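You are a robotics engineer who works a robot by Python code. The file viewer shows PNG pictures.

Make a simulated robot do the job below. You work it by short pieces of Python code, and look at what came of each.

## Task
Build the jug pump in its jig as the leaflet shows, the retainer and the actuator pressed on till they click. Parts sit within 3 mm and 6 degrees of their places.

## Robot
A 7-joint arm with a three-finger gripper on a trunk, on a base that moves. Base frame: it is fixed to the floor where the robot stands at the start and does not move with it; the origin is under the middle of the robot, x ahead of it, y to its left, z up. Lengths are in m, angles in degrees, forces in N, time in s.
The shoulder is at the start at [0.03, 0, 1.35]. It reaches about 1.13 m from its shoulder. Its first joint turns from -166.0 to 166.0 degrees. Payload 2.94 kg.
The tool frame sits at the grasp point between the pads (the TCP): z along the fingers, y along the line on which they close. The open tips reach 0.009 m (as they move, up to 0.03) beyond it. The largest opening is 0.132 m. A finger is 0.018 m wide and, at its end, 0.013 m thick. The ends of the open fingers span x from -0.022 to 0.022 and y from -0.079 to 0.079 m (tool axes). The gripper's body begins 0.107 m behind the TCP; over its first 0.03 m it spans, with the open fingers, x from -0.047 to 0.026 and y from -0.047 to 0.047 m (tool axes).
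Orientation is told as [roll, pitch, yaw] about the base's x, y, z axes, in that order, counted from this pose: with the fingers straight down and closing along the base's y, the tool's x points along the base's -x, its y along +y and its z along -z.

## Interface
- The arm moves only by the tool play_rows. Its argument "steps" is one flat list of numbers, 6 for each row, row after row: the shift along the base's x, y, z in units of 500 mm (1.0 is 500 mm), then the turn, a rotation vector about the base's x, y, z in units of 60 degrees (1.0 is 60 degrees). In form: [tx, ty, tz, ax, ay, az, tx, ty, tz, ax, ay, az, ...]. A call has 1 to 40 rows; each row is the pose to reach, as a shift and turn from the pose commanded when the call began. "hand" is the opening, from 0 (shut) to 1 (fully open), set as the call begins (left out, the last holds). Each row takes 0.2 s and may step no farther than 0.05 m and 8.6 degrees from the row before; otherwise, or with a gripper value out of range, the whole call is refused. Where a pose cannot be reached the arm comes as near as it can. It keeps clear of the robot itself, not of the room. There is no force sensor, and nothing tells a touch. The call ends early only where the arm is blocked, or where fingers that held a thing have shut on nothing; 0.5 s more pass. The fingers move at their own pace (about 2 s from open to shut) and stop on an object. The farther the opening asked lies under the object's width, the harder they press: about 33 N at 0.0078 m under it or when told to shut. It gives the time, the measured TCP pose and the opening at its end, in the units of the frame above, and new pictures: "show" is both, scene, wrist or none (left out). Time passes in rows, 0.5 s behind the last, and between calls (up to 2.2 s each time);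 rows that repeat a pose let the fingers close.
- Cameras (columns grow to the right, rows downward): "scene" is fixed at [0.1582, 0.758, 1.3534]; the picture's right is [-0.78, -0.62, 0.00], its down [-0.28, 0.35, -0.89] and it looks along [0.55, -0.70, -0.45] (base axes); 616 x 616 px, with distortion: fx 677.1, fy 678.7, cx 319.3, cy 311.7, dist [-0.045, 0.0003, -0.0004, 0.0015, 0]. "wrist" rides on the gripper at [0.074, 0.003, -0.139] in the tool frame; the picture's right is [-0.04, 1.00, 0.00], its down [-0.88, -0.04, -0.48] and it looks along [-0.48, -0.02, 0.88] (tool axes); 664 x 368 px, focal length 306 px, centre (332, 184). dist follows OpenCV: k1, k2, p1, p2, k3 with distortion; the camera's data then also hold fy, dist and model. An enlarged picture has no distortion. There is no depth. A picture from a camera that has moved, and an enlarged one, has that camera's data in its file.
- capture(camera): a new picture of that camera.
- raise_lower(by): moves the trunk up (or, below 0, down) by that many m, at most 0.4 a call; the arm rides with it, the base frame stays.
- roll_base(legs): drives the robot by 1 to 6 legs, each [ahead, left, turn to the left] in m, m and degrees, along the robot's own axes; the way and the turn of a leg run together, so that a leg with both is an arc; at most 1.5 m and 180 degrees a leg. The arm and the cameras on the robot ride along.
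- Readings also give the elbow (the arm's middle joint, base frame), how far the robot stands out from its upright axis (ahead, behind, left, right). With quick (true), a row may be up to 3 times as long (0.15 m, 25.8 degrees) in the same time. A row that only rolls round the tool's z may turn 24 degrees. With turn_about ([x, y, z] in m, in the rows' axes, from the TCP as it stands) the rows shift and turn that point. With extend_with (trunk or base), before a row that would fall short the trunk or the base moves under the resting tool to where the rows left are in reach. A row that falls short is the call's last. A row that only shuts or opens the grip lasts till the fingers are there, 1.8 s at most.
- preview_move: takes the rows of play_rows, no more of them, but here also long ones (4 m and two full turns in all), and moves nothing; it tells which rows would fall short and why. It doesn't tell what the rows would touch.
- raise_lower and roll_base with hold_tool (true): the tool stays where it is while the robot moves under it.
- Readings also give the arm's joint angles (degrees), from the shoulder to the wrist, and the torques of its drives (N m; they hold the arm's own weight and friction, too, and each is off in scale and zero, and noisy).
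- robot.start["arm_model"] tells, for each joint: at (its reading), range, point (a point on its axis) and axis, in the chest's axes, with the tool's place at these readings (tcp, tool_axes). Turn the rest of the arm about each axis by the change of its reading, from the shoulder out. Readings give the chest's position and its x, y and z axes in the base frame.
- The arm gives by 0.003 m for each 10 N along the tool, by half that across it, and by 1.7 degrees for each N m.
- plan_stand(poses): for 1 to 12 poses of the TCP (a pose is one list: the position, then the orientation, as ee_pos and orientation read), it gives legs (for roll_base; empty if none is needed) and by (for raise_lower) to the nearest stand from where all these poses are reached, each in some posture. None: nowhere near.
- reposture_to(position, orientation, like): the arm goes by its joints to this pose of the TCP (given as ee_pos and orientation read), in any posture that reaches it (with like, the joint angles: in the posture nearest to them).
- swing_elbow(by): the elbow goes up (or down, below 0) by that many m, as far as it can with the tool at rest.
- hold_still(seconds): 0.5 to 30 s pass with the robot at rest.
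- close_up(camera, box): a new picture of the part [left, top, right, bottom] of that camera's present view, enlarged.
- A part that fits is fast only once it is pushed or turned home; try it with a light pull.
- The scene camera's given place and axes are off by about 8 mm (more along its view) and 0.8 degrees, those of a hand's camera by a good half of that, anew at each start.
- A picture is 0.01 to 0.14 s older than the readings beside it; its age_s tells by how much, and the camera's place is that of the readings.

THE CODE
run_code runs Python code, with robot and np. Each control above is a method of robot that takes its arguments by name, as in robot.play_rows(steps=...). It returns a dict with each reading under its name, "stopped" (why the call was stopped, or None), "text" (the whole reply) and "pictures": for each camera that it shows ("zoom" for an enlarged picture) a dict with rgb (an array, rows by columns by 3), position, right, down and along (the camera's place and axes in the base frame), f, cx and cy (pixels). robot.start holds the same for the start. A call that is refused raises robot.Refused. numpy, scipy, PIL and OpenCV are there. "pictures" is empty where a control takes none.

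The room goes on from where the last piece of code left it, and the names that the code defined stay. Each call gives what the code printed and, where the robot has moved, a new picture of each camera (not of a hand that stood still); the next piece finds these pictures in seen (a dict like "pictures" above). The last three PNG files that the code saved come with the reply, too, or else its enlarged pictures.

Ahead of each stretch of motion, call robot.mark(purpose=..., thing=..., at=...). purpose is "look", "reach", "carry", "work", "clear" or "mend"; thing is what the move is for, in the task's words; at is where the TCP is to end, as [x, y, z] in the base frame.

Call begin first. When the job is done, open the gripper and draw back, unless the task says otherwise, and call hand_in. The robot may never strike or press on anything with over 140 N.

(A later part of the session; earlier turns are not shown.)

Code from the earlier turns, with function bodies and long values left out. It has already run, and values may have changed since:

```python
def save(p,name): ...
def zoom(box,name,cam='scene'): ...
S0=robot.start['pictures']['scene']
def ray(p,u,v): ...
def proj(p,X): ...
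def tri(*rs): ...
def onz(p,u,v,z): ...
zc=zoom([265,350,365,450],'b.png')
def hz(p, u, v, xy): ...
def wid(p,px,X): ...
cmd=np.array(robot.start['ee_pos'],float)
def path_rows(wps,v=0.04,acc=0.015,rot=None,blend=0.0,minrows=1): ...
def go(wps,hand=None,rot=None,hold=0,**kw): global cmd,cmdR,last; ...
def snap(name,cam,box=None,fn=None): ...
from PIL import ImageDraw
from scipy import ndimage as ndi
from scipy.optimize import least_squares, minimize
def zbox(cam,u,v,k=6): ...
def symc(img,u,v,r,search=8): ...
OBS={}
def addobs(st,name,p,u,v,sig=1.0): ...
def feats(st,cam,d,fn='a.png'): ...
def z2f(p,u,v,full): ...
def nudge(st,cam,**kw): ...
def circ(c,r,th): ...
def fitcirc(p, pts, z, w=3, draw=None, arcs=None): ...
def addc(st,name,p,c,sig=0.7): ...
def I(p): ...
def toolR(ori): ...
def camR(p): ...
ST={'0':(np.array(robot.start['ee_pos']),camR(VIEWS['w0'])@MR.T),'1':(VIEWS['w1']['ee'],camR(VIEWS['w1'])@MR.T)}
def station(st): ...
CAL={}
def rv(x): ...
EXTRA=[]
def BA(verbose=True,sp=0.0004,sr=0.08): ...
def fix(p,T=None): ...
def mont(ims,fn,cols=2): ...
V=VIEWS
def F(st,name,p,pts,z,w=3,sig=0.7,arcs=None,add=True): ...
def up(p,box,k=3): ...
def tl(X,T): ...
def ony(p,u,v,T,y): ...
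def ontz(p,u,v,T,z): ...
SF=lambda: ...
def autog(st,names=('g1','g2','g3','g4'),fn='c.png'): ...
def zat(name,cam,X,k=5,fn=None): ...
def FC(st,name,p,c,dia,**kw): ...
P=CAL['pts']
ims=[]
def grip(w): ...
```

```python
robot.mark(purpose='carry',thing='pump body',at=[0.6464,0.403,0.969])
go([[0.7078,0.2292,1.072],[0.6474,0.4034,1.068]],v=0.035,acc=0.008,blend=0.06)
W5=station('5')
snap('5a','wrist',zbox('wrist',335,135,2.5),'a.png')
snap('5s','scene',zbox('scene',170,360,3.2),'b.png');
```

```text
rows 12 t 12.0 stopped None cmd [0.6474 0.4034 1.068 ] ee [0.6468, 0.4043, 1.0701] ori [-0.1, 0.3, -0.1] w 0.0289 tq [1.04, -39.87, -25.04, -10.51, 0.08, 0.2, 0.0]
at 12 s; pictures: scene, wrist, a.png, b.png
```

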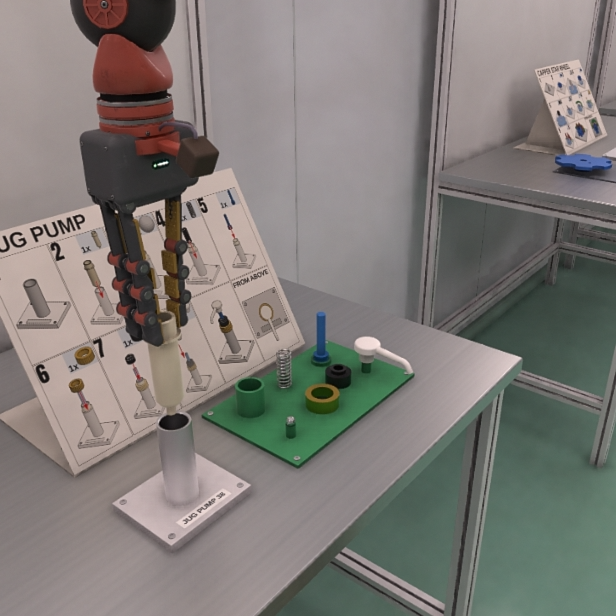

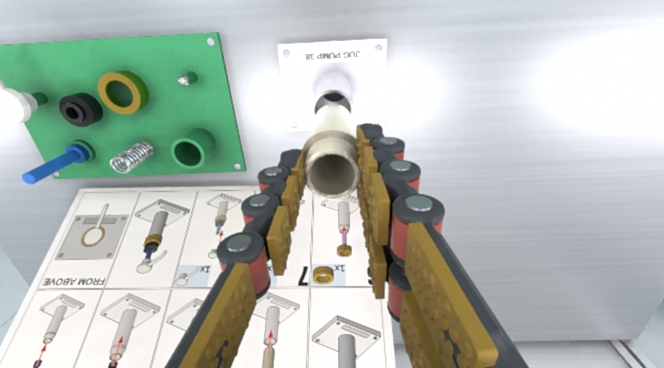

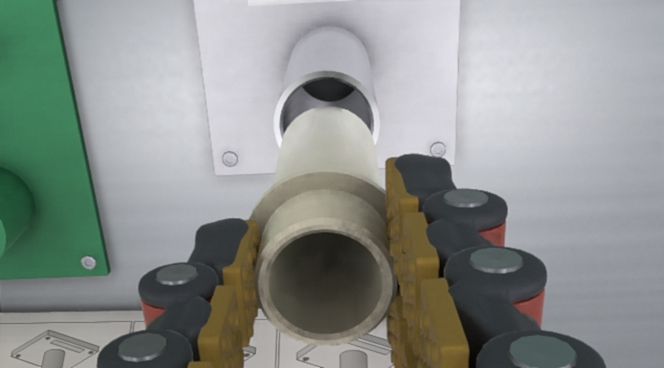

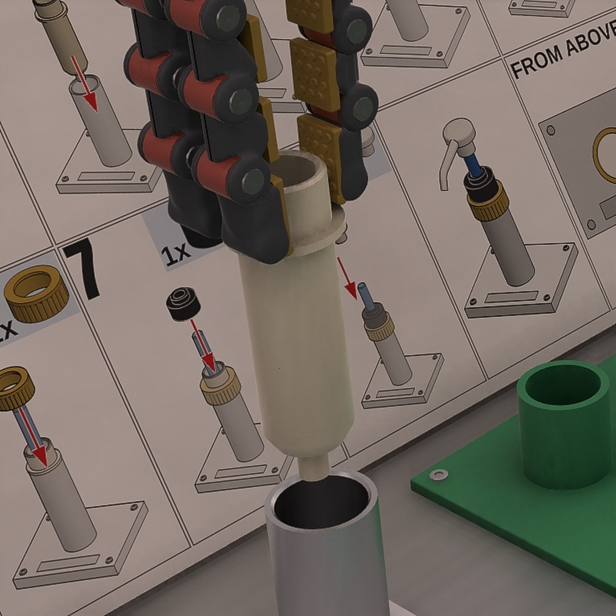

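```python
autog('5')
P=CAL['pts'];ims=[];q=fix(W5)
feats('5','wrist',{n:tuple(proj(q,P[n]))+(4,) for n in('j_nl','j_nr','j_fl','j_fr','t_nl','t_fl')},'b.png')
FC('5','jig',zat('5jig','wrist',P['jig']+[0,0,0.02],6),P['jig'],0.0327,w=5,arcs=[(170,10)],sig=1.2)
FC('5','ret',zat('5ret','wrist',P['ret'],5),P['ret'],0.0146,w=5)
FC('5','collar',zat('5col','wrist',P['collar'],5),P['collar'],0.0458,w=5)
ims.append(I(zat('5ball','wrist',P['ball'],6)))
mont(ims,'a.png')
```

```text
5 wrist jig [0.646  0.4034 0.9414] 33.06 0.02
5 wrist ret [0.6569 0.0985 0.86  ] 14.7 0.03
5 wrist collar [0.6388 0.1584 0.8551] 46.46 0.04
at 12 s; pictures: c.png, b.png, a.png
```

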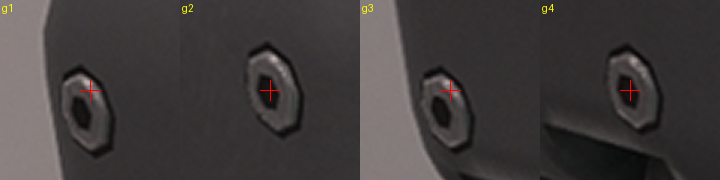

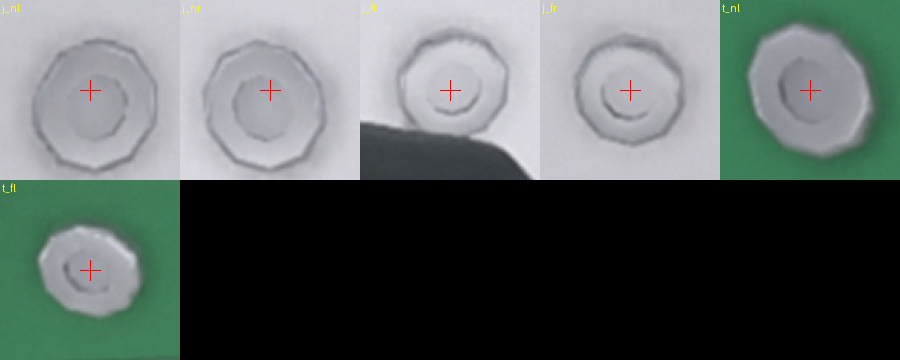

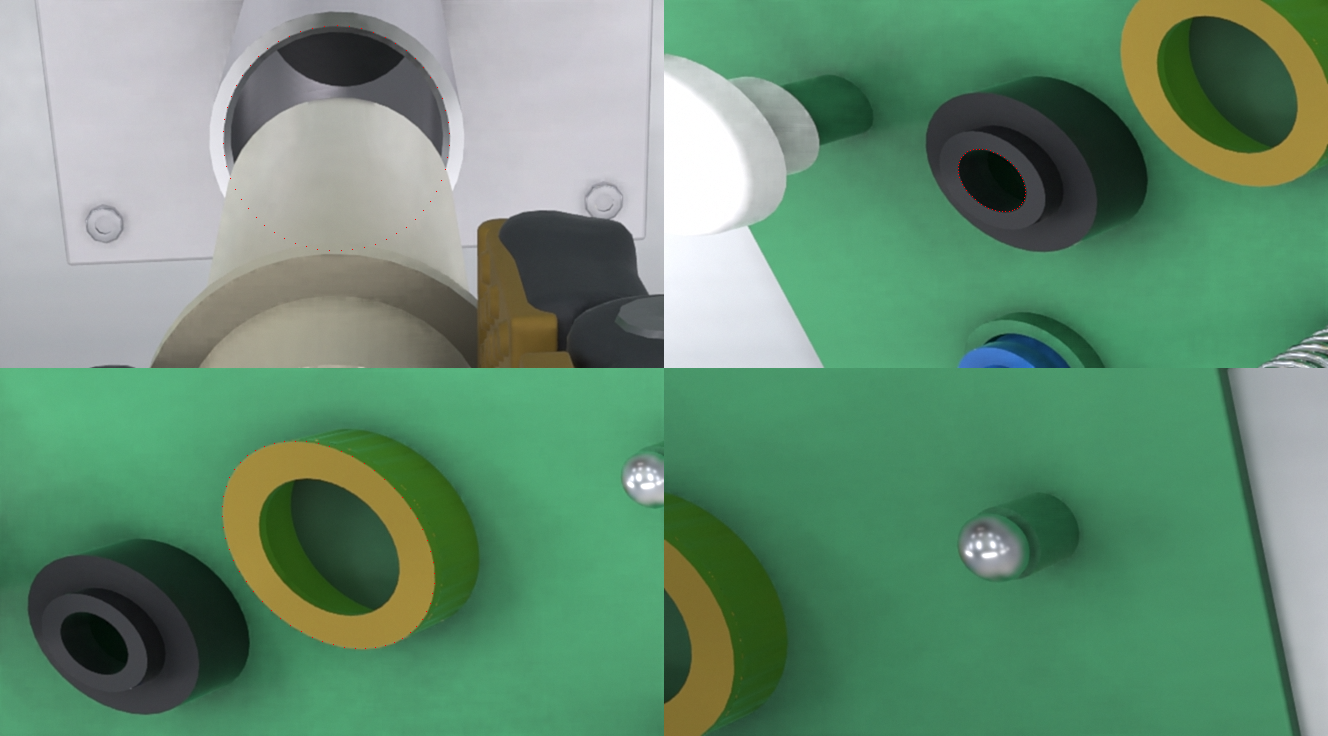

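```python
nudge('5','scene',g1=(83,112),g2=(89,91),g3=(83,111),g4=(89,91))
nudge('5','wrist',j_nl=(97,107),j_nr=(84,108),j_fl=(94,89),j_fr=(88,95),t_nl=(87,91),t_fl=(87,92))
addobs('5','ball',V['5ball'],329.5,179,1.5)
BA()
def sil(q,A,B,r,w=8,n=40,draw=None,sides=(1,-1)):
    # edge points of the silhouette of a cylinder from A to B; returns rays (unit) with side
    g=ndi.gaussian_filter(q['rgb'].astype(float),(0.8,0.8,0));A=np.array(A,float);B=np.array(B,float);ax=(B-A)/np.linalg.norm(B-A);out=[]
    for sg in sides:
        Xs=A+np.linspace(0,1,n)[:,None]*(B-A);v=q['position']-A;v=v-ax*(v@ax);D=np.linalg.norm(v);v/=D;s=np.cross(ax,v)*sg
        uv=proj(q,Xs+r*(r/D)*v+r*np.sqrt(1-(r/D)**2)*s);t=uv[-1]-uv[0];t/=np.linalg.norm(t);nn=np.array([t[1],-t[0]])
        k=np.arange(-w,w+.01,.25);Pp=uv[:,None,:]+k[None,:,None]*nn
        samp=lambda P:np.stack([ndi.map_coordinates(g[...,ch],[P[...,1]-.5,P[...,0]-.5],order=3,mode='nearest') for ch in range(3)],-1)
        gr=np.linalg.norm(samp(Pp+.5*nn)-samp(Pp-.5*nn),axis=-1);gr=gr/(gr.max(1,keepdims=True)+3)
        fr=np.linspace(0,1,n);best=max(((gr[np.arange(n),np.round(a+(b-a)*fr).astype(int)].sum(),a,b) for a in range(len(k)) for b in range(len(k))))
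        E=[uv[0]+k[best[1]]*nn,uv[-1]+k[best[2]]*nn]
        if draw is not None:
            for f_ in fr[::2]: ImageDraw.Draw(draw).point(tuple(E[0]+(E[1]-E[0])*f_-.5),fill=(255,0,0))
        out+=[ray(q,*e)+(sg,) for e in E]
    return out
def fitaxis(rays,A,B,r,vertical=False):
    def f(x):
        a=np.array([x[0],x[1],A[2]]);b=np.array([x[2],x[3],B[2]]);ax=(b-a)/np.linalg.norm(b-a);res=[]
        for o,d,sg in rays:
            nrm=np.cross(ax,d);nrm/=np.linalg.norm(nrm);res.append((abs((o-a)@nrm)-x[4])*1e3)
        res+=list((x[:2]-x[2:4])*(1e5 if vertical else 10))+list((x[:2]-np.array(A[:2]))*1)
        return res
    s=least_squares(f,[A[0],A[1],B[0],B[1],r],x_scale=1e-3);x=s.x
    print('axis',np.array([x[0],x[1],A[2]]),np.array([x[2],x[3],B[2]]),'dia',round(x[4]*2e3,2),'res',np.round(s.fun[:len(rays)],2));return x
J=CAL['pts']['jig'].copy();T5=CAL['T']['5']
ps=snap('5s2','scene',zbox('scene',170,378,5.5));qs=fix(ps);qw=fix(V['5jig'],T5);i1=I(qs);i2=I(qw)
A=[0.6468,0.404,0.980];B=[0.6468,0.404,1.03]
R_=sil(qs,A,B,0.0147,w=10,draw=i1)+sil(qw,A,[0.6468,0.404,1.012],0.0147,w=10,draw=i2)
fitaxis(R_,A,B,0.0147);print(J)
i1.save('a.png');i2.save('b.png')
```

```text
cost 17.07611026707131
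scene [-0.4767  7.721   7.6333] [-0.2913 -0.3159  0.422 ] wrist [-2.0081  3.402   1.342 ] [ 0.7419 -0.0959  0.0185] sd [0.3518 0.1863 0.3167] [0.0719 0.1091 0.0726]
0 [0.0797 0.0338 0.1726] [ 0.0717 -0.0368 -0.0372]
1 [-0.2057 -0.4487 -0.4312] [-0.0636  0.0052 -0.0127]
2 [0.3238 0.2403 0.6648] [0.0243 0.0724 0.0494]
3 [-0.44    0.3084  0.1662] [-0.0388  0.0421 -0.0107]
5 [ 0.2233 -0.1733 -0.5922] [ 0.0015 -0.0841  0.0072]
ball [0.6271 0.239  0.8591] [0.4623 0.3724 0.5214]
body [0.7072 0.2291 0.9486] [0.3725 0.2835 0.4167]
collar [0.6396 0.159  0.855 ] [0.4636 0.352  0.4505]
f1 [ 0.0105 -0.0377 -0.009 ] [0.0992 0.1654 0.1   ]
f2 [ 0.0105 -0.0385 -0.0348] [0.2694 0.195  0.3031]
f3 [ 0.0105 -0.0391 -0.0608] [0.1872 0.174  0.2405]
f4 [ 0.0235  0.0378 -0.009 ] [0.2394 0.1499 0.1938]
f5 [ 0.0235  0.0384 -0.0348] [0.2584 0.1527 0.2612]
f6 [ 0.0235  0.0391 -0.0609] [0.2497 0.161  0.2398]
g1 [-0.017   0.0459 -0.1692] [0.2305 0.3782 0.3552]
g2 [ 0.017   0.0459 -0.1691] [0.2234 0.3828 0.3849]
g3 [-0.0169  0.0459 -0.1293] [0.2177 0.3502 0.3274]
g4 [ 0.017   0.046  -0.1293] [0.2113 0.3559 0.3568]
j_fl [0.6869 0.4545 0.8436] [0.5379 0.4733 0.5607]
j_fr [0.6875 0.3528 0.8435] [0.5028 0.3792 0.5559]
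j_nl [0.6051 0.454  0.8436] [0.5255 0.4551 0.5584]
j_nr [0.6057 0.3523 0.8435] [0.4862 0.4093 0.5496]
jig [0.6463 0.4034 0.9417] [0.4324 0.3624 0.4398]
pis [0.713  0.0693 0.9177] [0.5608 0.6935 0.7032]
ret [0.6577 0.0992 0.8598] [0.4908 0.4511 0.5631]
t_fl [0.7427 0.2703 0.8377] [0.6362 0.471  0.53  ]
t_fr [0.7447 0.019  0.8377] [0.8671 0.4816 0.5324]
t_nl [0.5912 0.2696 0.8377] [0.4785 0.3955 0.5152]
t_nr [0.5928 0.0181 0.8377] [0.6168 0.4713 0.5324]
big []
axis [0.6469 0.4042 0.98  ] [0.6474 0.4045 1.03  ] dia 29.57 res [-0.2  -0.14 -0.08 -0.09  0.15  0.18  0.09  0.09]
[0.6463 0.4034 0.9417]
at 12 s; pictures: a.png, b.png
```

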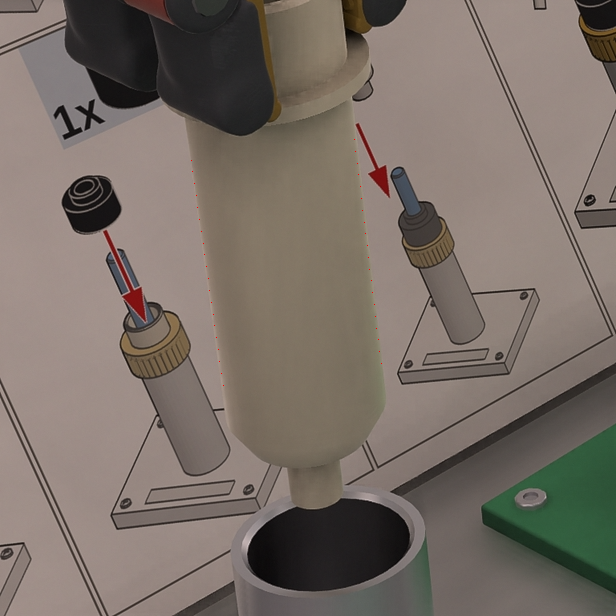

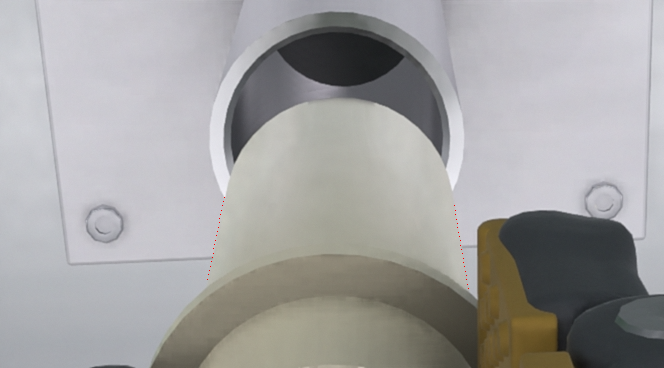

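```python
robot.mark(purpose='carry',thing='pump body',at=[0.646,0.4034,0.968])
go([[0.6466,0.4025,1.05],[0.6466,0.4025,0.9665]],v=0.014,acc=0.005)
W6=station('6')
snap('6a','wrist',zbox('wrist',335,155,3),'a.png')
snap('6s','scene',zbox('scene',175,410,5),'b.png');
```

```text
rows 10 t 14.4 stopped None cmd [0.6466 0.4025 0.9665] ee [0.6453, 0.4029, 0.9676] ori [0.1, 0.0, -0.1] w 0.0289 tq [0.81, -41.63, -23.99, -9.07, 0.18, 0.14, 0.04]
at 14 s; pictures: scene, wrist, a.png, b.png
```

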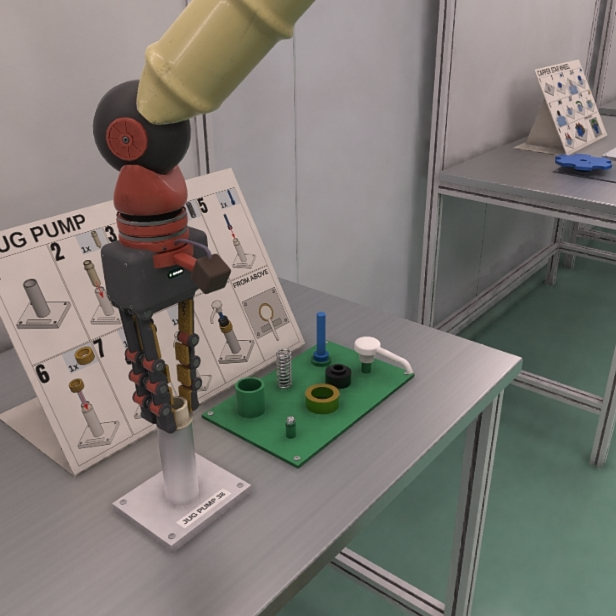

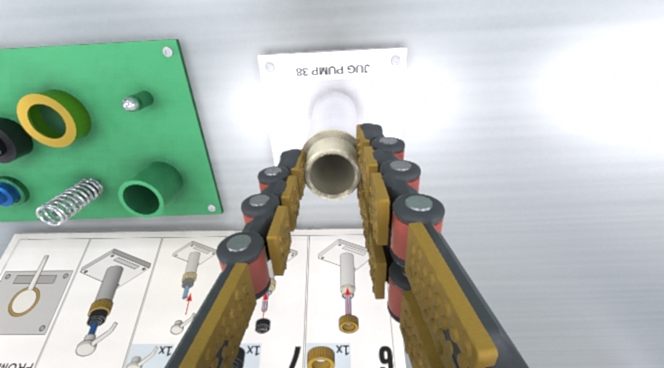

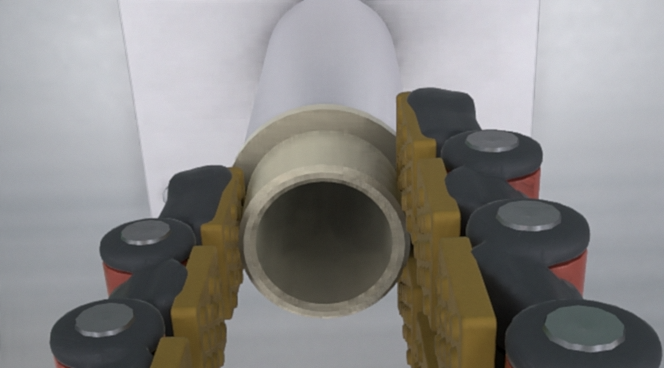

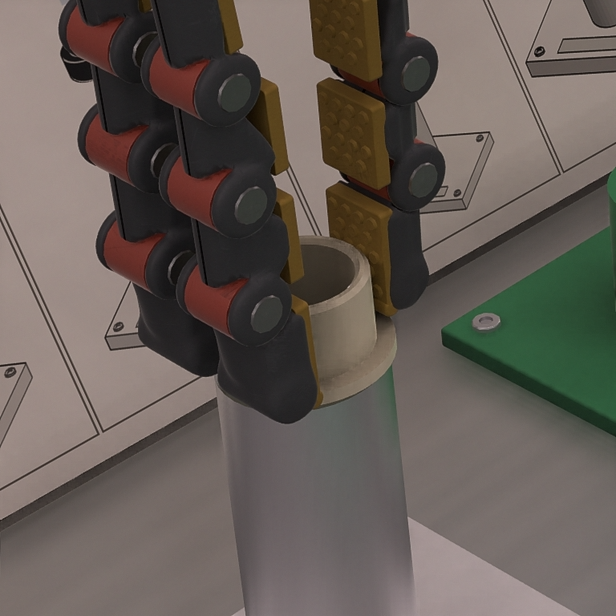

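```python
robot.mark(purpose='clear',thing='pump body',at=[0.646,0.403,1.0])
grip(0.040)
robot.mark(purpose='reach',thing='ball',at=[0.627,0.238,0.875])
go([[0.6466,0.4025,1.012],[0.632,0.29,1.0],[0.628,0.245,0.95]],v=0.035,acc=0.012,blend=0.02)
go([[0.628,0.2382,0.92],[0.628,0.2382,0.878]],hand=0.023/0.1324,v=0.025,acc=0.008)
W7=station('7')
snap('7a','wrist',zbox('wrist',335,160,5),'a.png')
zat('7s','scene',CAL['pts']['ball'],6,'b.png');
```

```text
rows 1 t 15.1 stopped None cmd [0.6466 0.4025 0.9665] ee [0.6449, 0.4028, 0.9675] ori [0.0, 0.1, -0.1] w 0.0399 tq [1.02, -40.95, -24.57, -10.14, 0.14, 0.12, 0.1]
rows 9 t 17.3 stopped None cmd [0.628 0.245 0.95 ] ee [0.6265, 0.246, 0.9506] ori [0.1, 0.1, -0.1] w 0.0399 tq [1.82, -36.93, -21.59, -7.2, 0.1, 0.01, 0.2]
rows 6 t 19.0 stopped None cmd [0.628  0.2382 0.878 ] ee [0.6281, 0.238, 0.879] ori [0.0, 0.3, 0.0] w 0.023 tq [1.34, -38.6, -21.24, -6.75, 0.16, -0.05, 0.08]
at 19 s; pictures: scene, wrist, a.png, b.png
```

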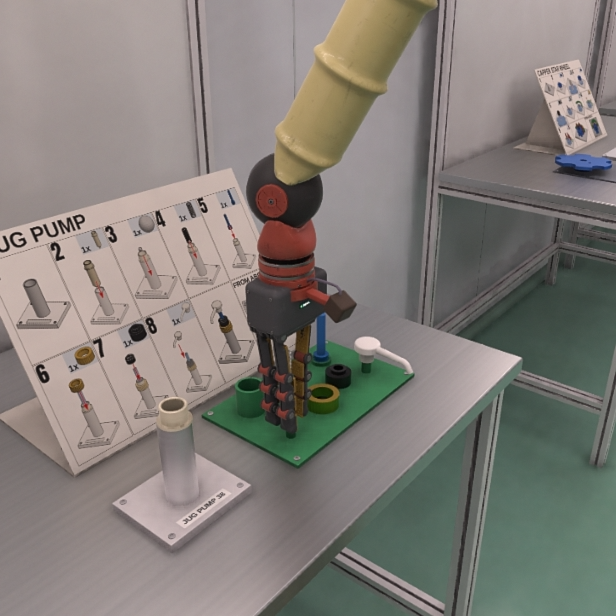

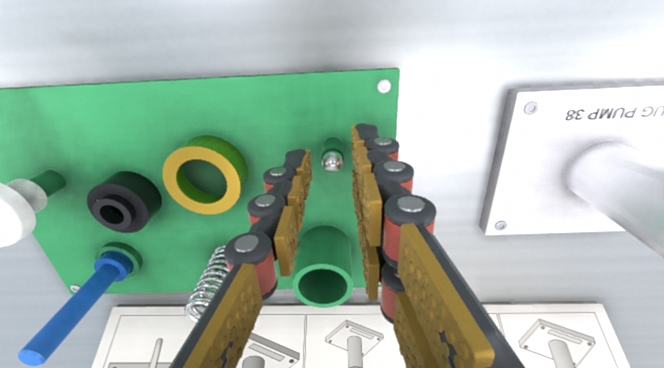

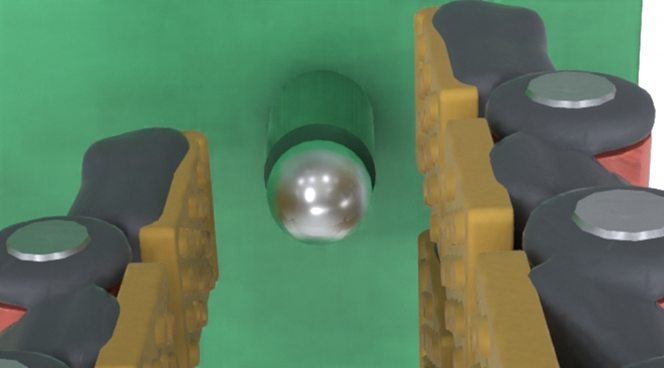

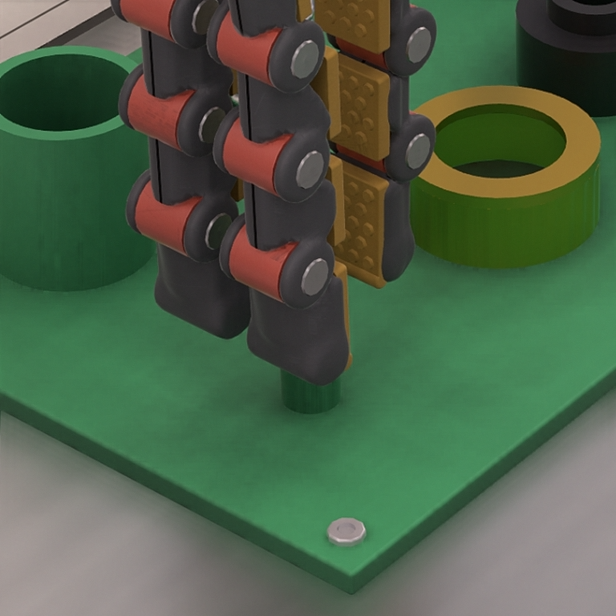

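```python
autog('7')
P=CAL['pts'];ims=[];q=fix(W7)
feats('7','wrist',{n:tuple(proj(q,P[n]))+(7,) for n in('j_nr','j_fr','t_nl','t_fr')},'b.png')
FC('7','ret',zat('7ret','wrist',P['ret'],4),P['ret'],0.0146,w=6)
FC('7','collar',zat('7col','wrist',P['collar'],4),P['collar'],0.046,w=6)
ims.append(I(zat('7pis','wrist',P['pis'],5)))
ims.append(I(up(V['7s'],(290,220,450,310),4)))
mont(ims,'a.png')
```

```text
7 wrist ret [0.6577 0.1    0.8598] 14.62 0.02
7 wrist collar [0.6396 0.1594 0.855 ] 46.0 0.21
at 19 s; pictures: c.png, b.png, a.png
```

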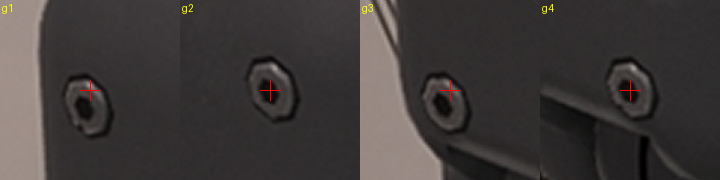

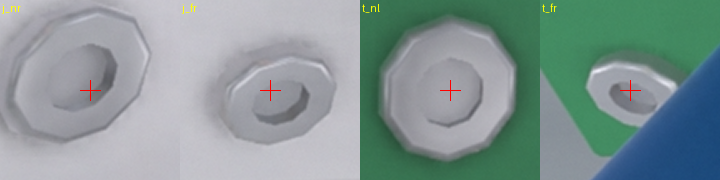

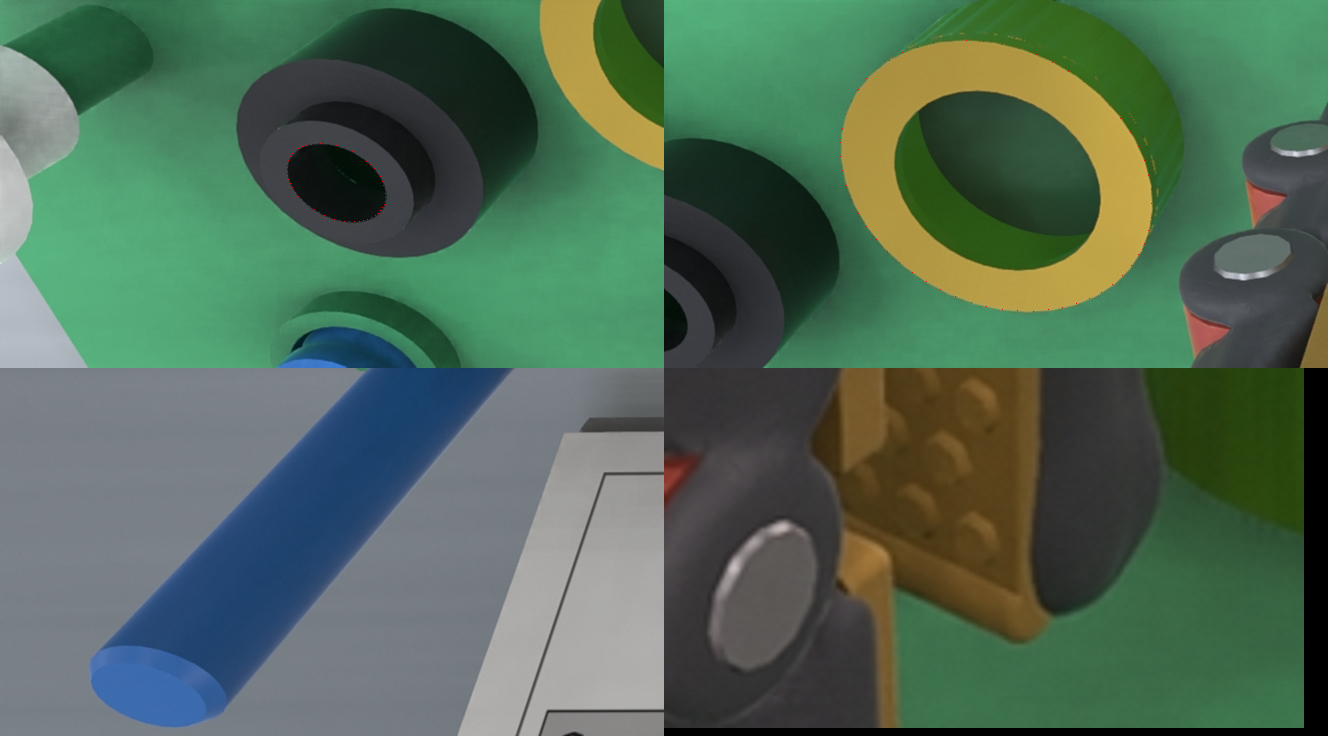

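```python
nudge('7','scene',g1=(84,106),g3=(82,104))
for n in('j_nr','j_fr','t_nl','t_fr'):OBS[('7','wrist',n)]['h']=54;OBS[('7','wrist',n)]['s']*=1.5
nudge('7','wrist',j_nr=(82,77),j_fr=(100,103),t_nl=(89,92),t_fr=(93,97))
addobs('7','ball',V['7a'],320.5,192,1.5);addobs('7','pis',V['7pis'],148.5,327.5,2)
BA();P=CAL['pts'];T7=CAL['T']['7']
s=fix(V['7s']);w=fix(V['7a'],T7)
for u,v in [(900,587),(1010,638),(1020,607)]: print(ony(s,290+(u-664)/4,220+(v-368)/4,T7,-0.0127))
print('ball in tool',tl(P['ball'],T7),T7[0])
print('ball dia',wid(w,101,P['ball']))
print('post top',hz(fix(zc),158.5,455,P['ball']),fitcirc(w,[(264,178),(320,124),(376,178)],0.855,arcs=[(190,350)]))
for u,v in [(203,133),(216,283),(417,12),(417,168),(420,233)]: print(ontz(w,u,v,T7,0.019))
```

```text
cost 22.055452930152576
scene [-1.4183  7.6191  7.1439] [-0.3039 -0.3609  0.471 ] wrist [-1.8123  3.4833  1.3355] [ 0.7875 -0.1495  0.0062] sd [0.3009 0.165  0.2977] [0.0546 0.0813 0.0697]
0 [0.0664 0.0025 0.144 ] [ 0.0622 -0.0423 -0.0424]
1 [-0.2257 -0.6116 -0.5319] [-0.0506  0.0114 -0.0281]
2 [0.462  0.2238 0.5161] [0.0406 0.0547 0.0713]
3 [-0.2404  0.2712 -0.0196] [-0.0235  0.0213  0.011 ]
5 [ 0.179 -0.134 -0.812] [ 0.0277 -0.0843  0.0343]
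7 [-0.2088  0.156   0.5796] [-0.0712  0.0386 -0.0548]
ball [0.6274 0.2388 0.8587] [0.3596 0.286  0.465 ]
body [0.7074 0.229  0.9484] [0.3287 0.2498 0.3863]
collar [0.6399 0.1588 0.8547] [0.353  0.2746 0.4047]
f1 [ 0.0105 -0.0378 -0.009 ] [0.0987 0.1634 0.1   ]
f2 [ 0.0105 -0.0385 -0.0348] [0.2669 0.1925 0.3019]
f3 [ 0.0105 -0.0392 -0.0609] [0.185  0.1709 0.2362]
f4 [ 0.0236  0.0378 -0.009 ] [0.2325 0.1483 0.193 ]
f5 [ 0.0236  0.0384 -0.0348] [0.2498 0.1502 0.2584]
f6 [ 0.0236  0.0392 -0.0609] [0.2349 0.1553 0.2347]
g1 [-0.017   0.0459 -0.1692] [0.2196 0.3455 0.3362]
g2 [ 0.017   0.0459 -0.1692] [0.2138 0.3514 0.3572]
g3 [-0.017   0.0459 -0.1293] [0.2087 0.3241 0.3114]
g4 [ 0.017   0.0459 -0.1293] [0.2034 0.3306 0.3316]
j_fl [0.6871 0.4545 0.8432] [0.4662 0.4056 0.4795]
j_fr [0.6878 0.3527 0.8432] [0.4086 0.3203 0.4765]
j_nl [0.6052 0.454  0.8432] [0.4593 0.3863 0.4773]
j_nr [0.6059 0.3522 0.8431] [0.39   0.3202 0.4646]
jig [0.6463 0.4034 0.9414] [0.3973 0.3111 0.3845]
pis [0.7133 0.0692 0.9176] [0.4539 0.4953 0.4912]
ret [0.658  0.099  0.8596] [0.3847 0.3581 0.4659]
t_fl [0.7431 0.2702 0.8373] [0.4903 0.3682 0.4519]
t_fr [0.7449 0.0186 0.8373] [0.5792 0.4299 0.4473]
t_nl [0.5914 0.2693 0.8373] [0.3628 0.2977 0.4376]
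t_nr [0.593  0.0178 0.8373] [0.4743 0.4018 0.4534]
big []
[ 0.0002 -0.0127  0.02  ]
[ 0.0079 -0.0127  0.02  ]
[ 0.0087 -0.0127  0.0177]
ball in tool [0.0005 0.0006 0.0209] [0.6279 0.2382 0.8796]
ball dia 0.011431779744001733
post top 0.8538207370690518 (array([0.627 , 0.2386, 0.855 ]), np.float64(0.00643944395750709), 0.02199805917539322)
[ 0.0089 -0.012   0.019 ]
[-0.0097 -0.0119  0.019 ]
[0.0217 0.0116 0.019 ]
[0.0039 0.0114 0.019 ]
[-0.0042  0.0117  0.019 ]
at 19 s; pictures: none, as the robot has not moved
```

```python
robot.mark(purpose='reach',thing='ball',at=[0.6274,0.2378,0.874])
go(cmd+[-0.0005,-0.0003,-0.0053],v=0.004,acc=0.003)
grip(0.0062)
W8=station('8')
snap('8a','wrist',zbox('wrist',335,160,5),'a.png')
zat('8s','scene',CAL['pts']['ball'],6,'b.png');
```

```text
rows 2 t 19.6 stopped None cmd [0.6275 0.2379 0.8727] ee [0.6265, 0.2367, 0.8748] ori [0.0, 0.2, 0.0] w 0.023 tq [1.09, -38.5, -21.29, -6.09, 0.18, 0.02, 0.04]
rows 1 t 21.1 stopped None cmd [0.6275 0.2379 0.8727] ee [0.6255, 0.2391, 0.8754] ori [-0.1, 0.3, 0.0] w 0.0113 tq [0.26, -37.68, -20.39, -6.62, 0.13, 0.06, 0.09]
at 21 s; pictures: scene, wrist, a.png, b.png
```

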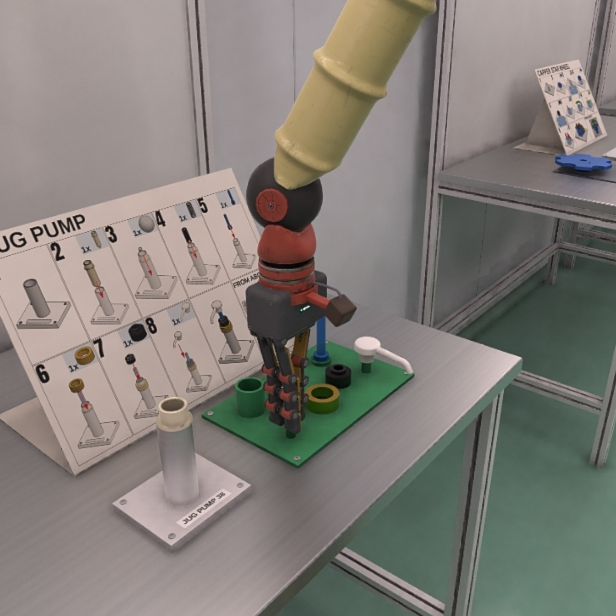

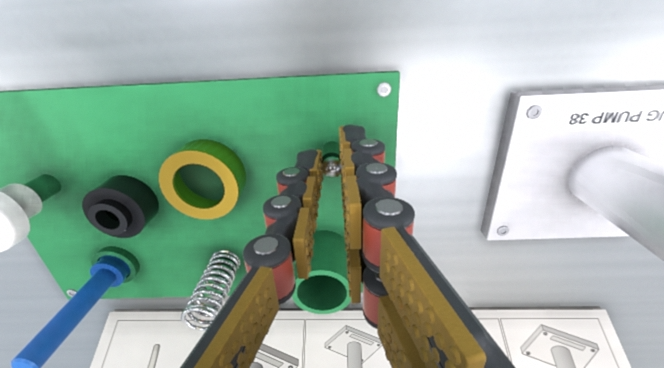

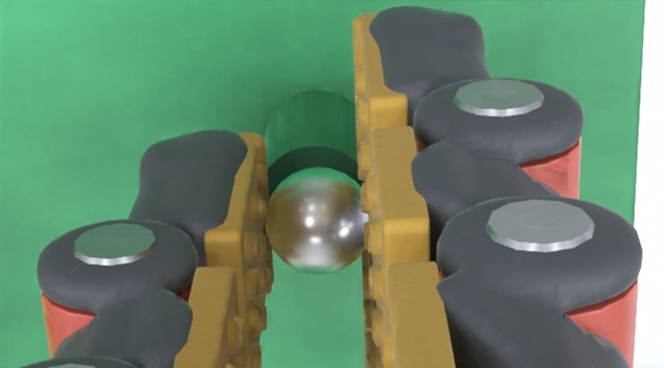

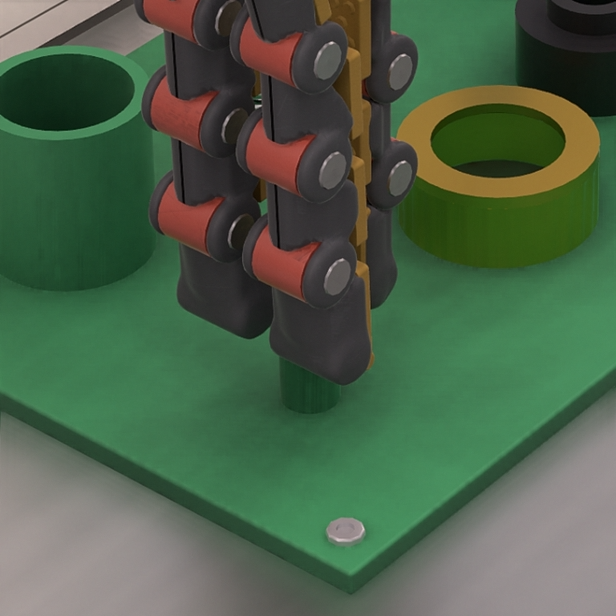

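```python
P=CAL['pts'];ims=[]
FC('8','ret',zat('8ret','wrist',P['ret'],4),P['ret'],0.0146,w=8)
FC('8','collar',zat('8col','wrist',P['collar'],4),P['collar'],0.046,w=8)
autog('8',('g2','g4'));q=fix(W8)
feats('8','wrist',{n:tuple(proj(q,P[n]))+(8,) for n in('t_nl',)},'b.png')
BA(False);T8=CAL['T']['8'];print(T8[0],ST['8'][0],tl(CAL['pts']['ball'],T8))
p=snap('8b','wrist',zbox('wrist',332,160,6));pu=up(p,(232,80,432,300),4);save(pu,'a.png')
w=fix(V['8a'],T8)
print(ontz(w,317.5,220.5,T8,0.0165))
for u,v in [(262,136),(355,18),(358,175)]: print(ontz(w,u,v,T8,0.018))
```

```text
8 wrist ret [0.6566 0.0994 0.8596] 14.75 0.01
8 wrist collar [0.6384 0.1592 0.8547] 46.37 0.17
[0.6266 0.2388 0.8756] [0.6255 0.2391 0.8754] [-0.0006  0.0001  0.0171]
[-0.0009  0.0002  0.0165]
[ 0.0087 -0.0054  0.018 ]
[0.0216 0.0051 0.018 ]
[0.0037 0.0049 0.018 ]
at 21 s; pictures: c.png, b.png, a.png
```

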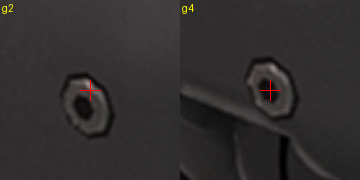

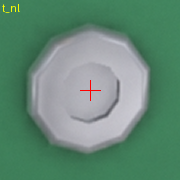

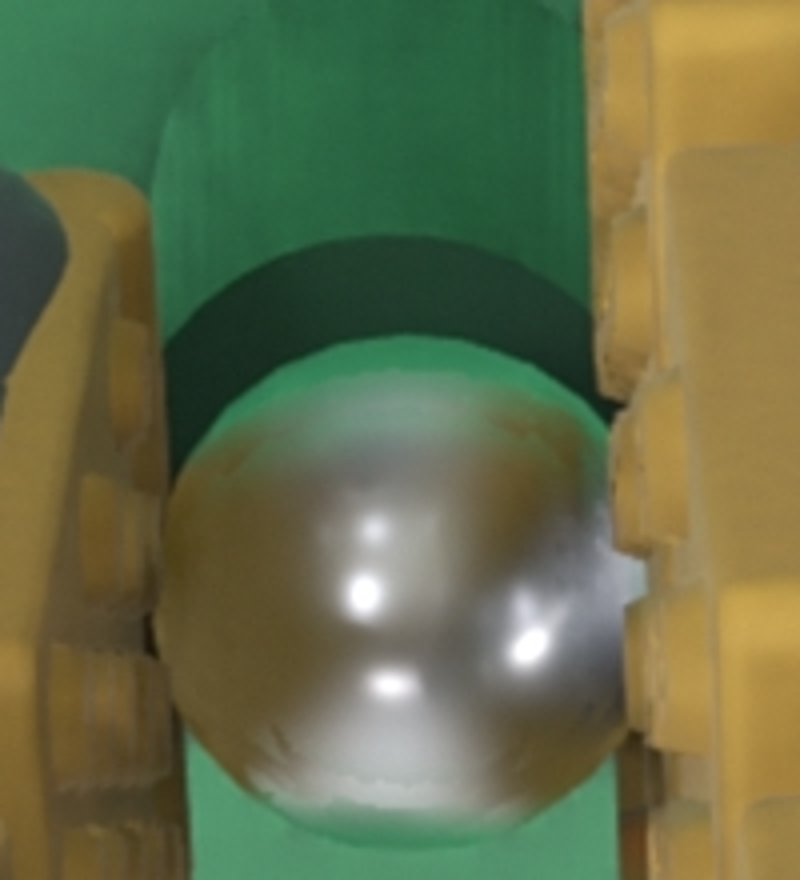

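```python
nudge('8','scene',g2=(84,106))
robot.mark(purpose='carry',thing='ball',at=[0.6463,0.4034,0.985])
go(cmd+[0,0,0.03],v=0.015,acc=0.005)
snap('9a','wrist',zbox('wrist',335,160,5),'a.png')
pb=zat('9s','scene',[0.6463,0.4034,0.9635],6,'b.png');
```

```text
rows 5 t 22.6 stopped None cmd [0.6275 0.2379 0.9027] ee [0.6263, 0.2386, 0.9036] ori [-0.1, 0.4, 0.0] w 0.0113 tq [1.3, -37.38, -21.0, -7.21, 0.06, 0.14, 0.09]
at 23 s; pictures: scene, wrist, a.png, b.png
```

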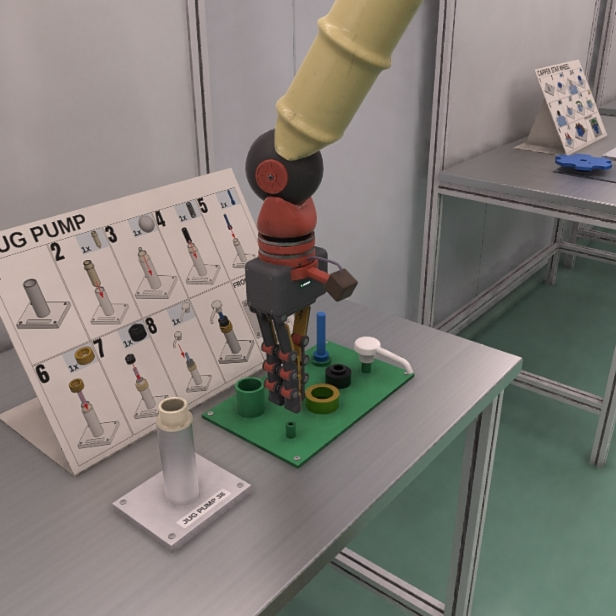

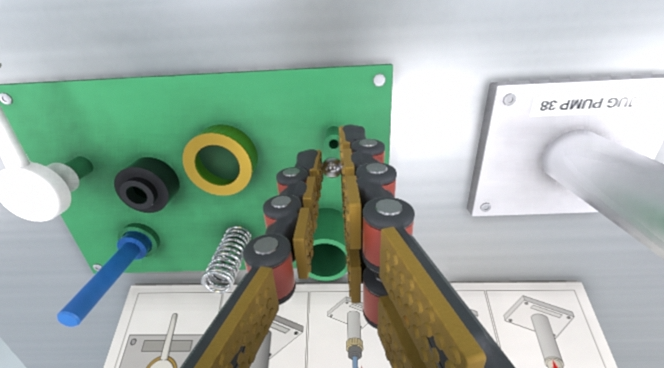

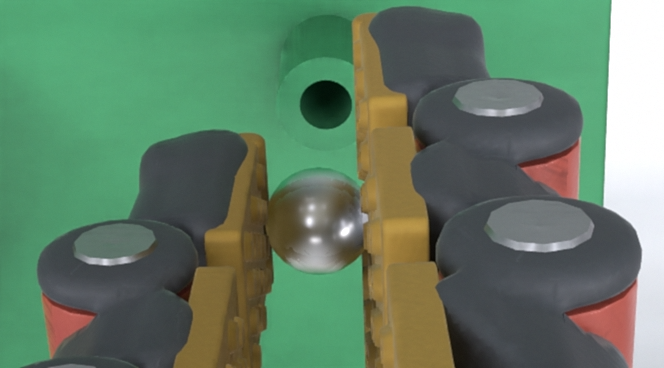

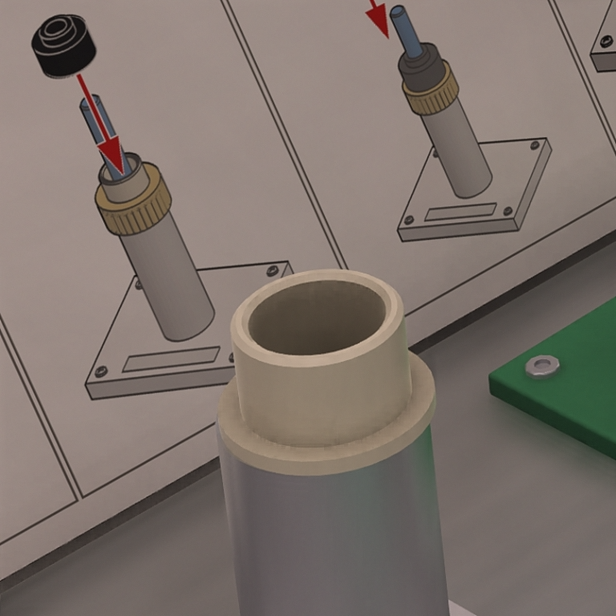

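```python
BA(False);J=CAL['pts']['jig'].copy();ims=[]
c,r=F('9','mouth',pb,[(241,322),(325,274),(393,305),(310,355)],0.9635,w=1.5,add=False)
u,v=proj(fix(pb),c);ZM=hz(fix(pb),u,v,J);print(J,ZM)
robot.mark(purpose='carry',thing='ball',at=[0.6457,0.4034,ZM+0.0215])
go([[0.630,0.26,1.005],[0.6464,0.4027,1.005],[0.6464,0.4027,ZM+0.0205]],v=0.035,acc=0.008,blend=0.05)
W10=station('10')
snap('10a','wrist',zbox('wrist',335,160,4),'a.png')
zat('10s','scene',[0.6463,0.4034,0.9635],6,'b.png');
```

```text
9 scene mouth [0.6438 0.4038 0.9635] 25.78 0.04
[0.6461 0.4035 0.9413] 0.9621498891833595
rows 11 t 25.1 stopped None cmd [0.6464 0.4027 0.9826] ee [0.6451, 0.4033, 0.9849] ori [-0.1, 0.4, 0.0] w 0.0113 tq [0.51, -41.8, -24.1, -9.35, 0.21, 0.08, 0.1]
at 25 s; pictures: scene, wrist, a.png, b.png
```

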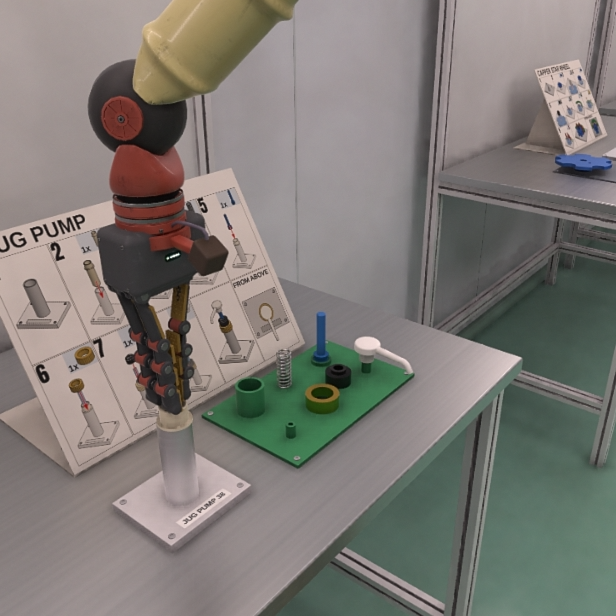

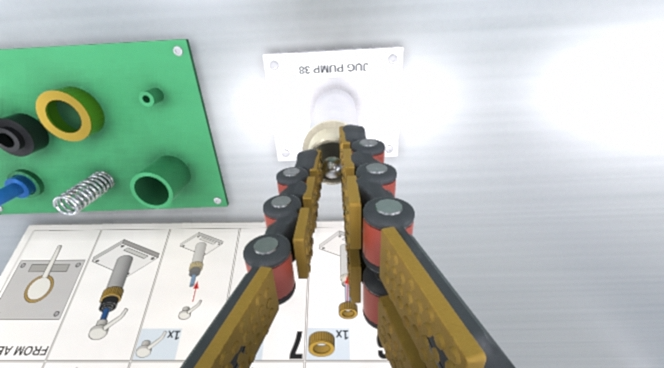

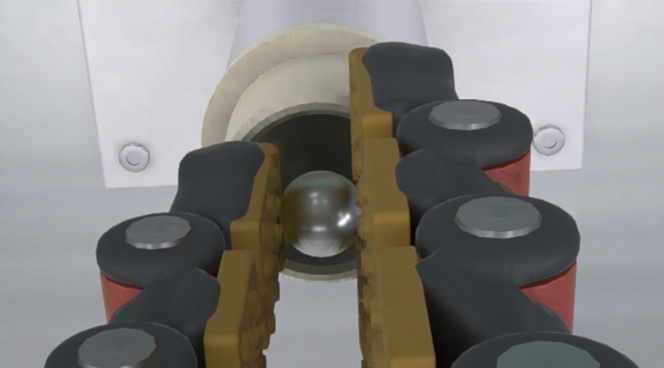

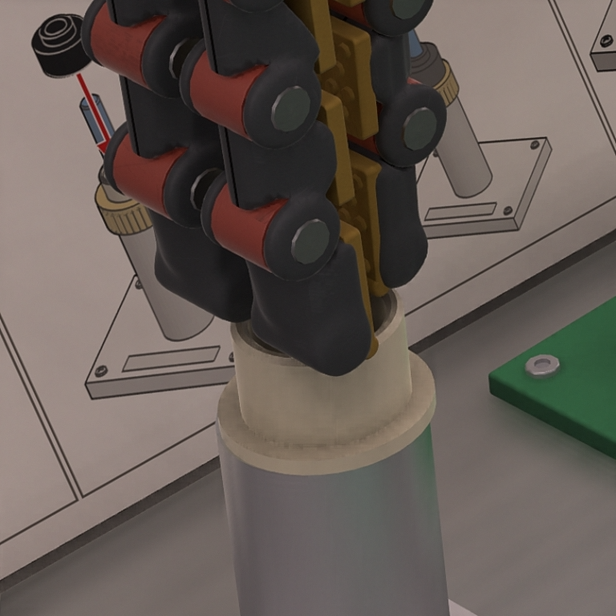

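```python
robot.mark(purpose='clear',thing='ball',at=[0.6451,0.4033,0.985])
grip(0.018)
W11=station('11');P=CAL['pts'];ims=[]
snap('11a','wrist',zbox('wrist',335,160,4),'a.png')
def locate(st,circles=(),gs=('g2','g4'),w=8):
    P=CAL['pts']
    for n,d in circles: FC(st,n,zat(st+n,'wrist',P[n],4),P[n],d,w=w)
locate('11',[('collar',0.046)])
BA(False);T11=CAL['T']['11'];print(T11[0])
sp=[0.7126,0.154,0.865]
a=zat('11spr','wrist',sp,5,'b.png');b=zat('sspr','scene',sp,6,'c.png')
```

```text
rows 1 t 25.9 stopped None cmd [0.6464 0.4027 0.9826] ee [0.6451, 0.4037, 0.9846] ori [-0.1, 0.2, 0.0] w 0.0178 tq [0.96, -40.8, -24.5, -9.5, 0.05, 0.13, 0.04]
11 wrist collar [0.6407 0.1599 0.8546] 46.37 0.13
[0.6446 0.4034 0.9847]
at 26 s; pictures: scene, wrist, a.png, b.png, c.png
```

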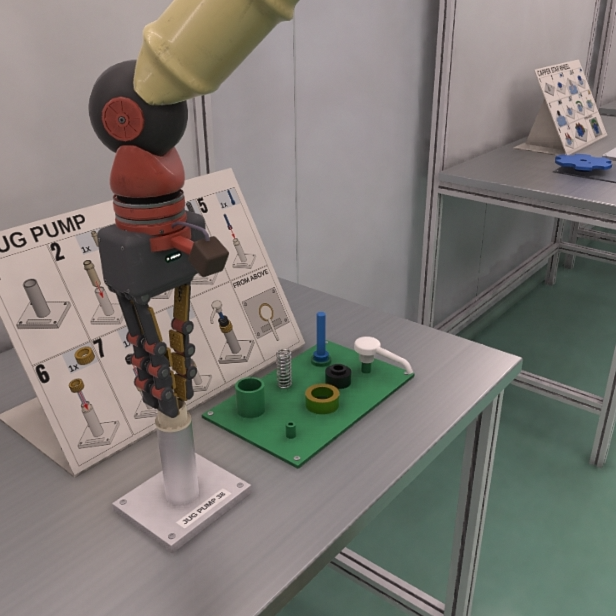

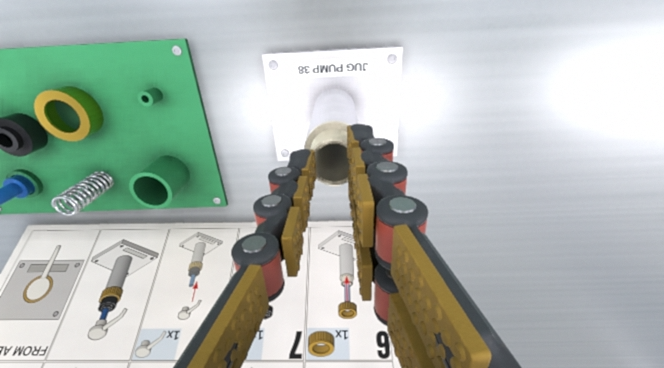

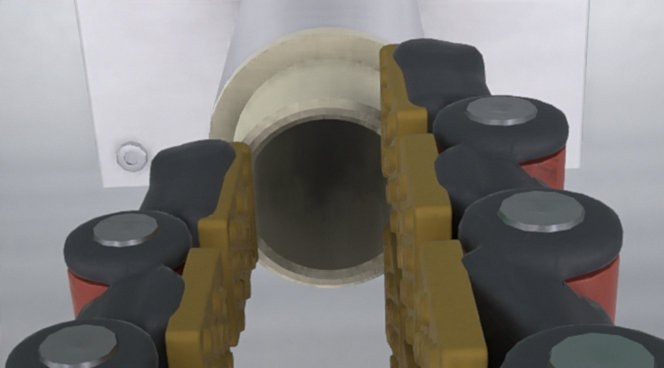

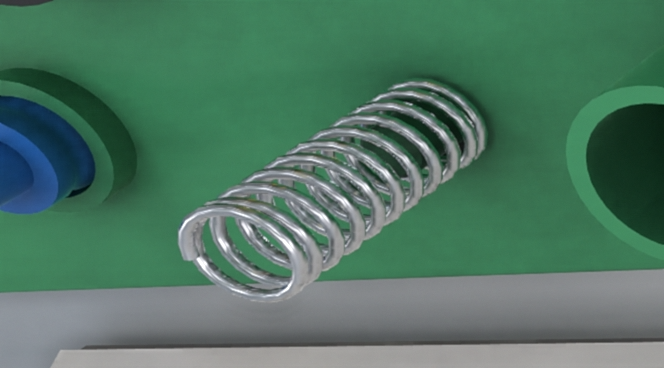

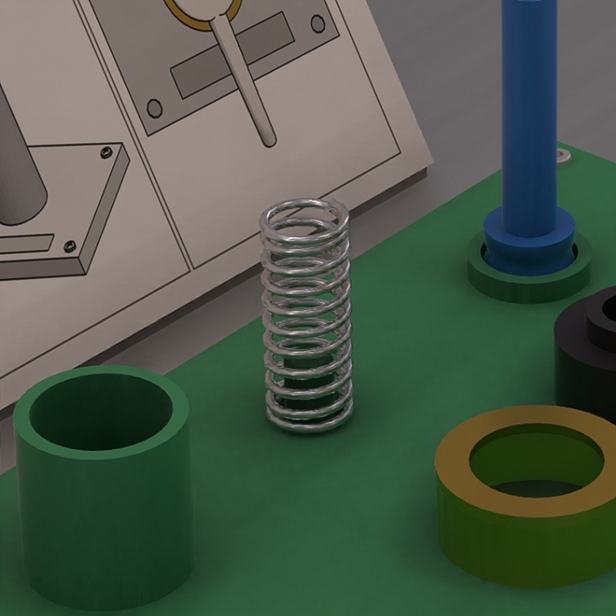

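```python
X,e=tri(ray(fix(b),305,218),ray(fix(a,T11),243,253),ray(fix(V['2spr'],CAL['T']['2']),305,231));print(X,e);SPR=X
def gfind(p,u,v):
    g=p['rgb'].astype(float).mean(2);d=ndi.gaussian_filter(g,(5.5,4))-ndi.gaussian_filter(g,(2.6,2))
    u=int(u);v=int(v);s=d[v-8:v+9,u-7:u+8];i,j=np.unravel_index(s.argmax(),s.shape);i+=v-8;j+=u-7
    di=0.5*(d[i-1,j]-d[i+1,j])/(d[i-1,j]-2*d[i,j]+d[i+1,j]);dj=0.5*(d[i,j-1]-d[i,j+1])/(d[i,j-1]-2*d[i,j]+d[i,j+1])
    return j+dj+.5,i+di+.5
D=[]
for k,o in OBS.items():
    if k[2][0]=='g' and ''.join(k) in V:
        p=V[''.join(k)];u,v=o['x']*p['f']+p['cx'],o['y']*p['f']+p['cy'];D.append(np.array(gfind(p,u+2,v-2))-[u,v])
print(np.round(D,1).tolist());GD=np.median(D,0)
def autog2(st):
    t,R=ST[st]
    for n in('g1','g2','g3','g4'):
        X=t+R@CAL['pts'][n];p=zat(st+'scene'+n,'scene',X,6);u,v=proj(fix(p),X);c=np.array(gfind(p,u,v))-GD;addobs(st,n,p,*c);print(n,np.round(c-[u,v],1),end=' ')
    print()
robot.mark(purpose='reach',thing='spring',at=[SPR[0],SPR[1],0.8965])
tgt=np.array([SPR[0]+0.0008,SPR[1],0.895])
go([[0.6464,0.4027,1.005],[tgt[0],tgt[1],0.965],tgt],hand=0.036/0.1324,v=0.04,acc=0.008,blend=0.04)
W12=station('12')
snap('12a','wrist',zbox('wrist',335,160,3.5),'a.png')
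zat('12s','scene',SPR,6,'b.png');
```

```text
[0.7128 0.1541 0.8892] [0.00012027244927209067, 0.00022081189700003383, 0.00012462741863136765]
[[-0.2, 0.2], [-0.4, 0.3], [-0.3, 0.2], [-0.3, 0.3], [-0.5, 0.1], [-0.6, 0.2], [-0.4, 0.3], [-0.2, 0.7], [-0.0, 0.3], [-0.4, 0.3], [-6.2, 8.2], [-0.4, 0.3], [-0.5, -0.2], [-0.3, 0.1], [-0.6, 0.2], [-0.2, -0.1], [0.2, 0.8], [-0.3, 0.5], [0.3, 0.4], [-0.4, 0.4], [-0.2, 0.3], [-0.6, 0.4]]
rows 13 t 29.1 stopped None cmd [0.7136 0.1541 0.895 ] ee [0.7116, 0.154, 0.8979] ori [-0.1, 0.4, 0.0] w 0.0359 tq [1.2, -41.38, -22.27, -8.0, 0.1, 0.08, 0.05]
at 29 s; pictures: scene, wrist, a.png, b.png
```

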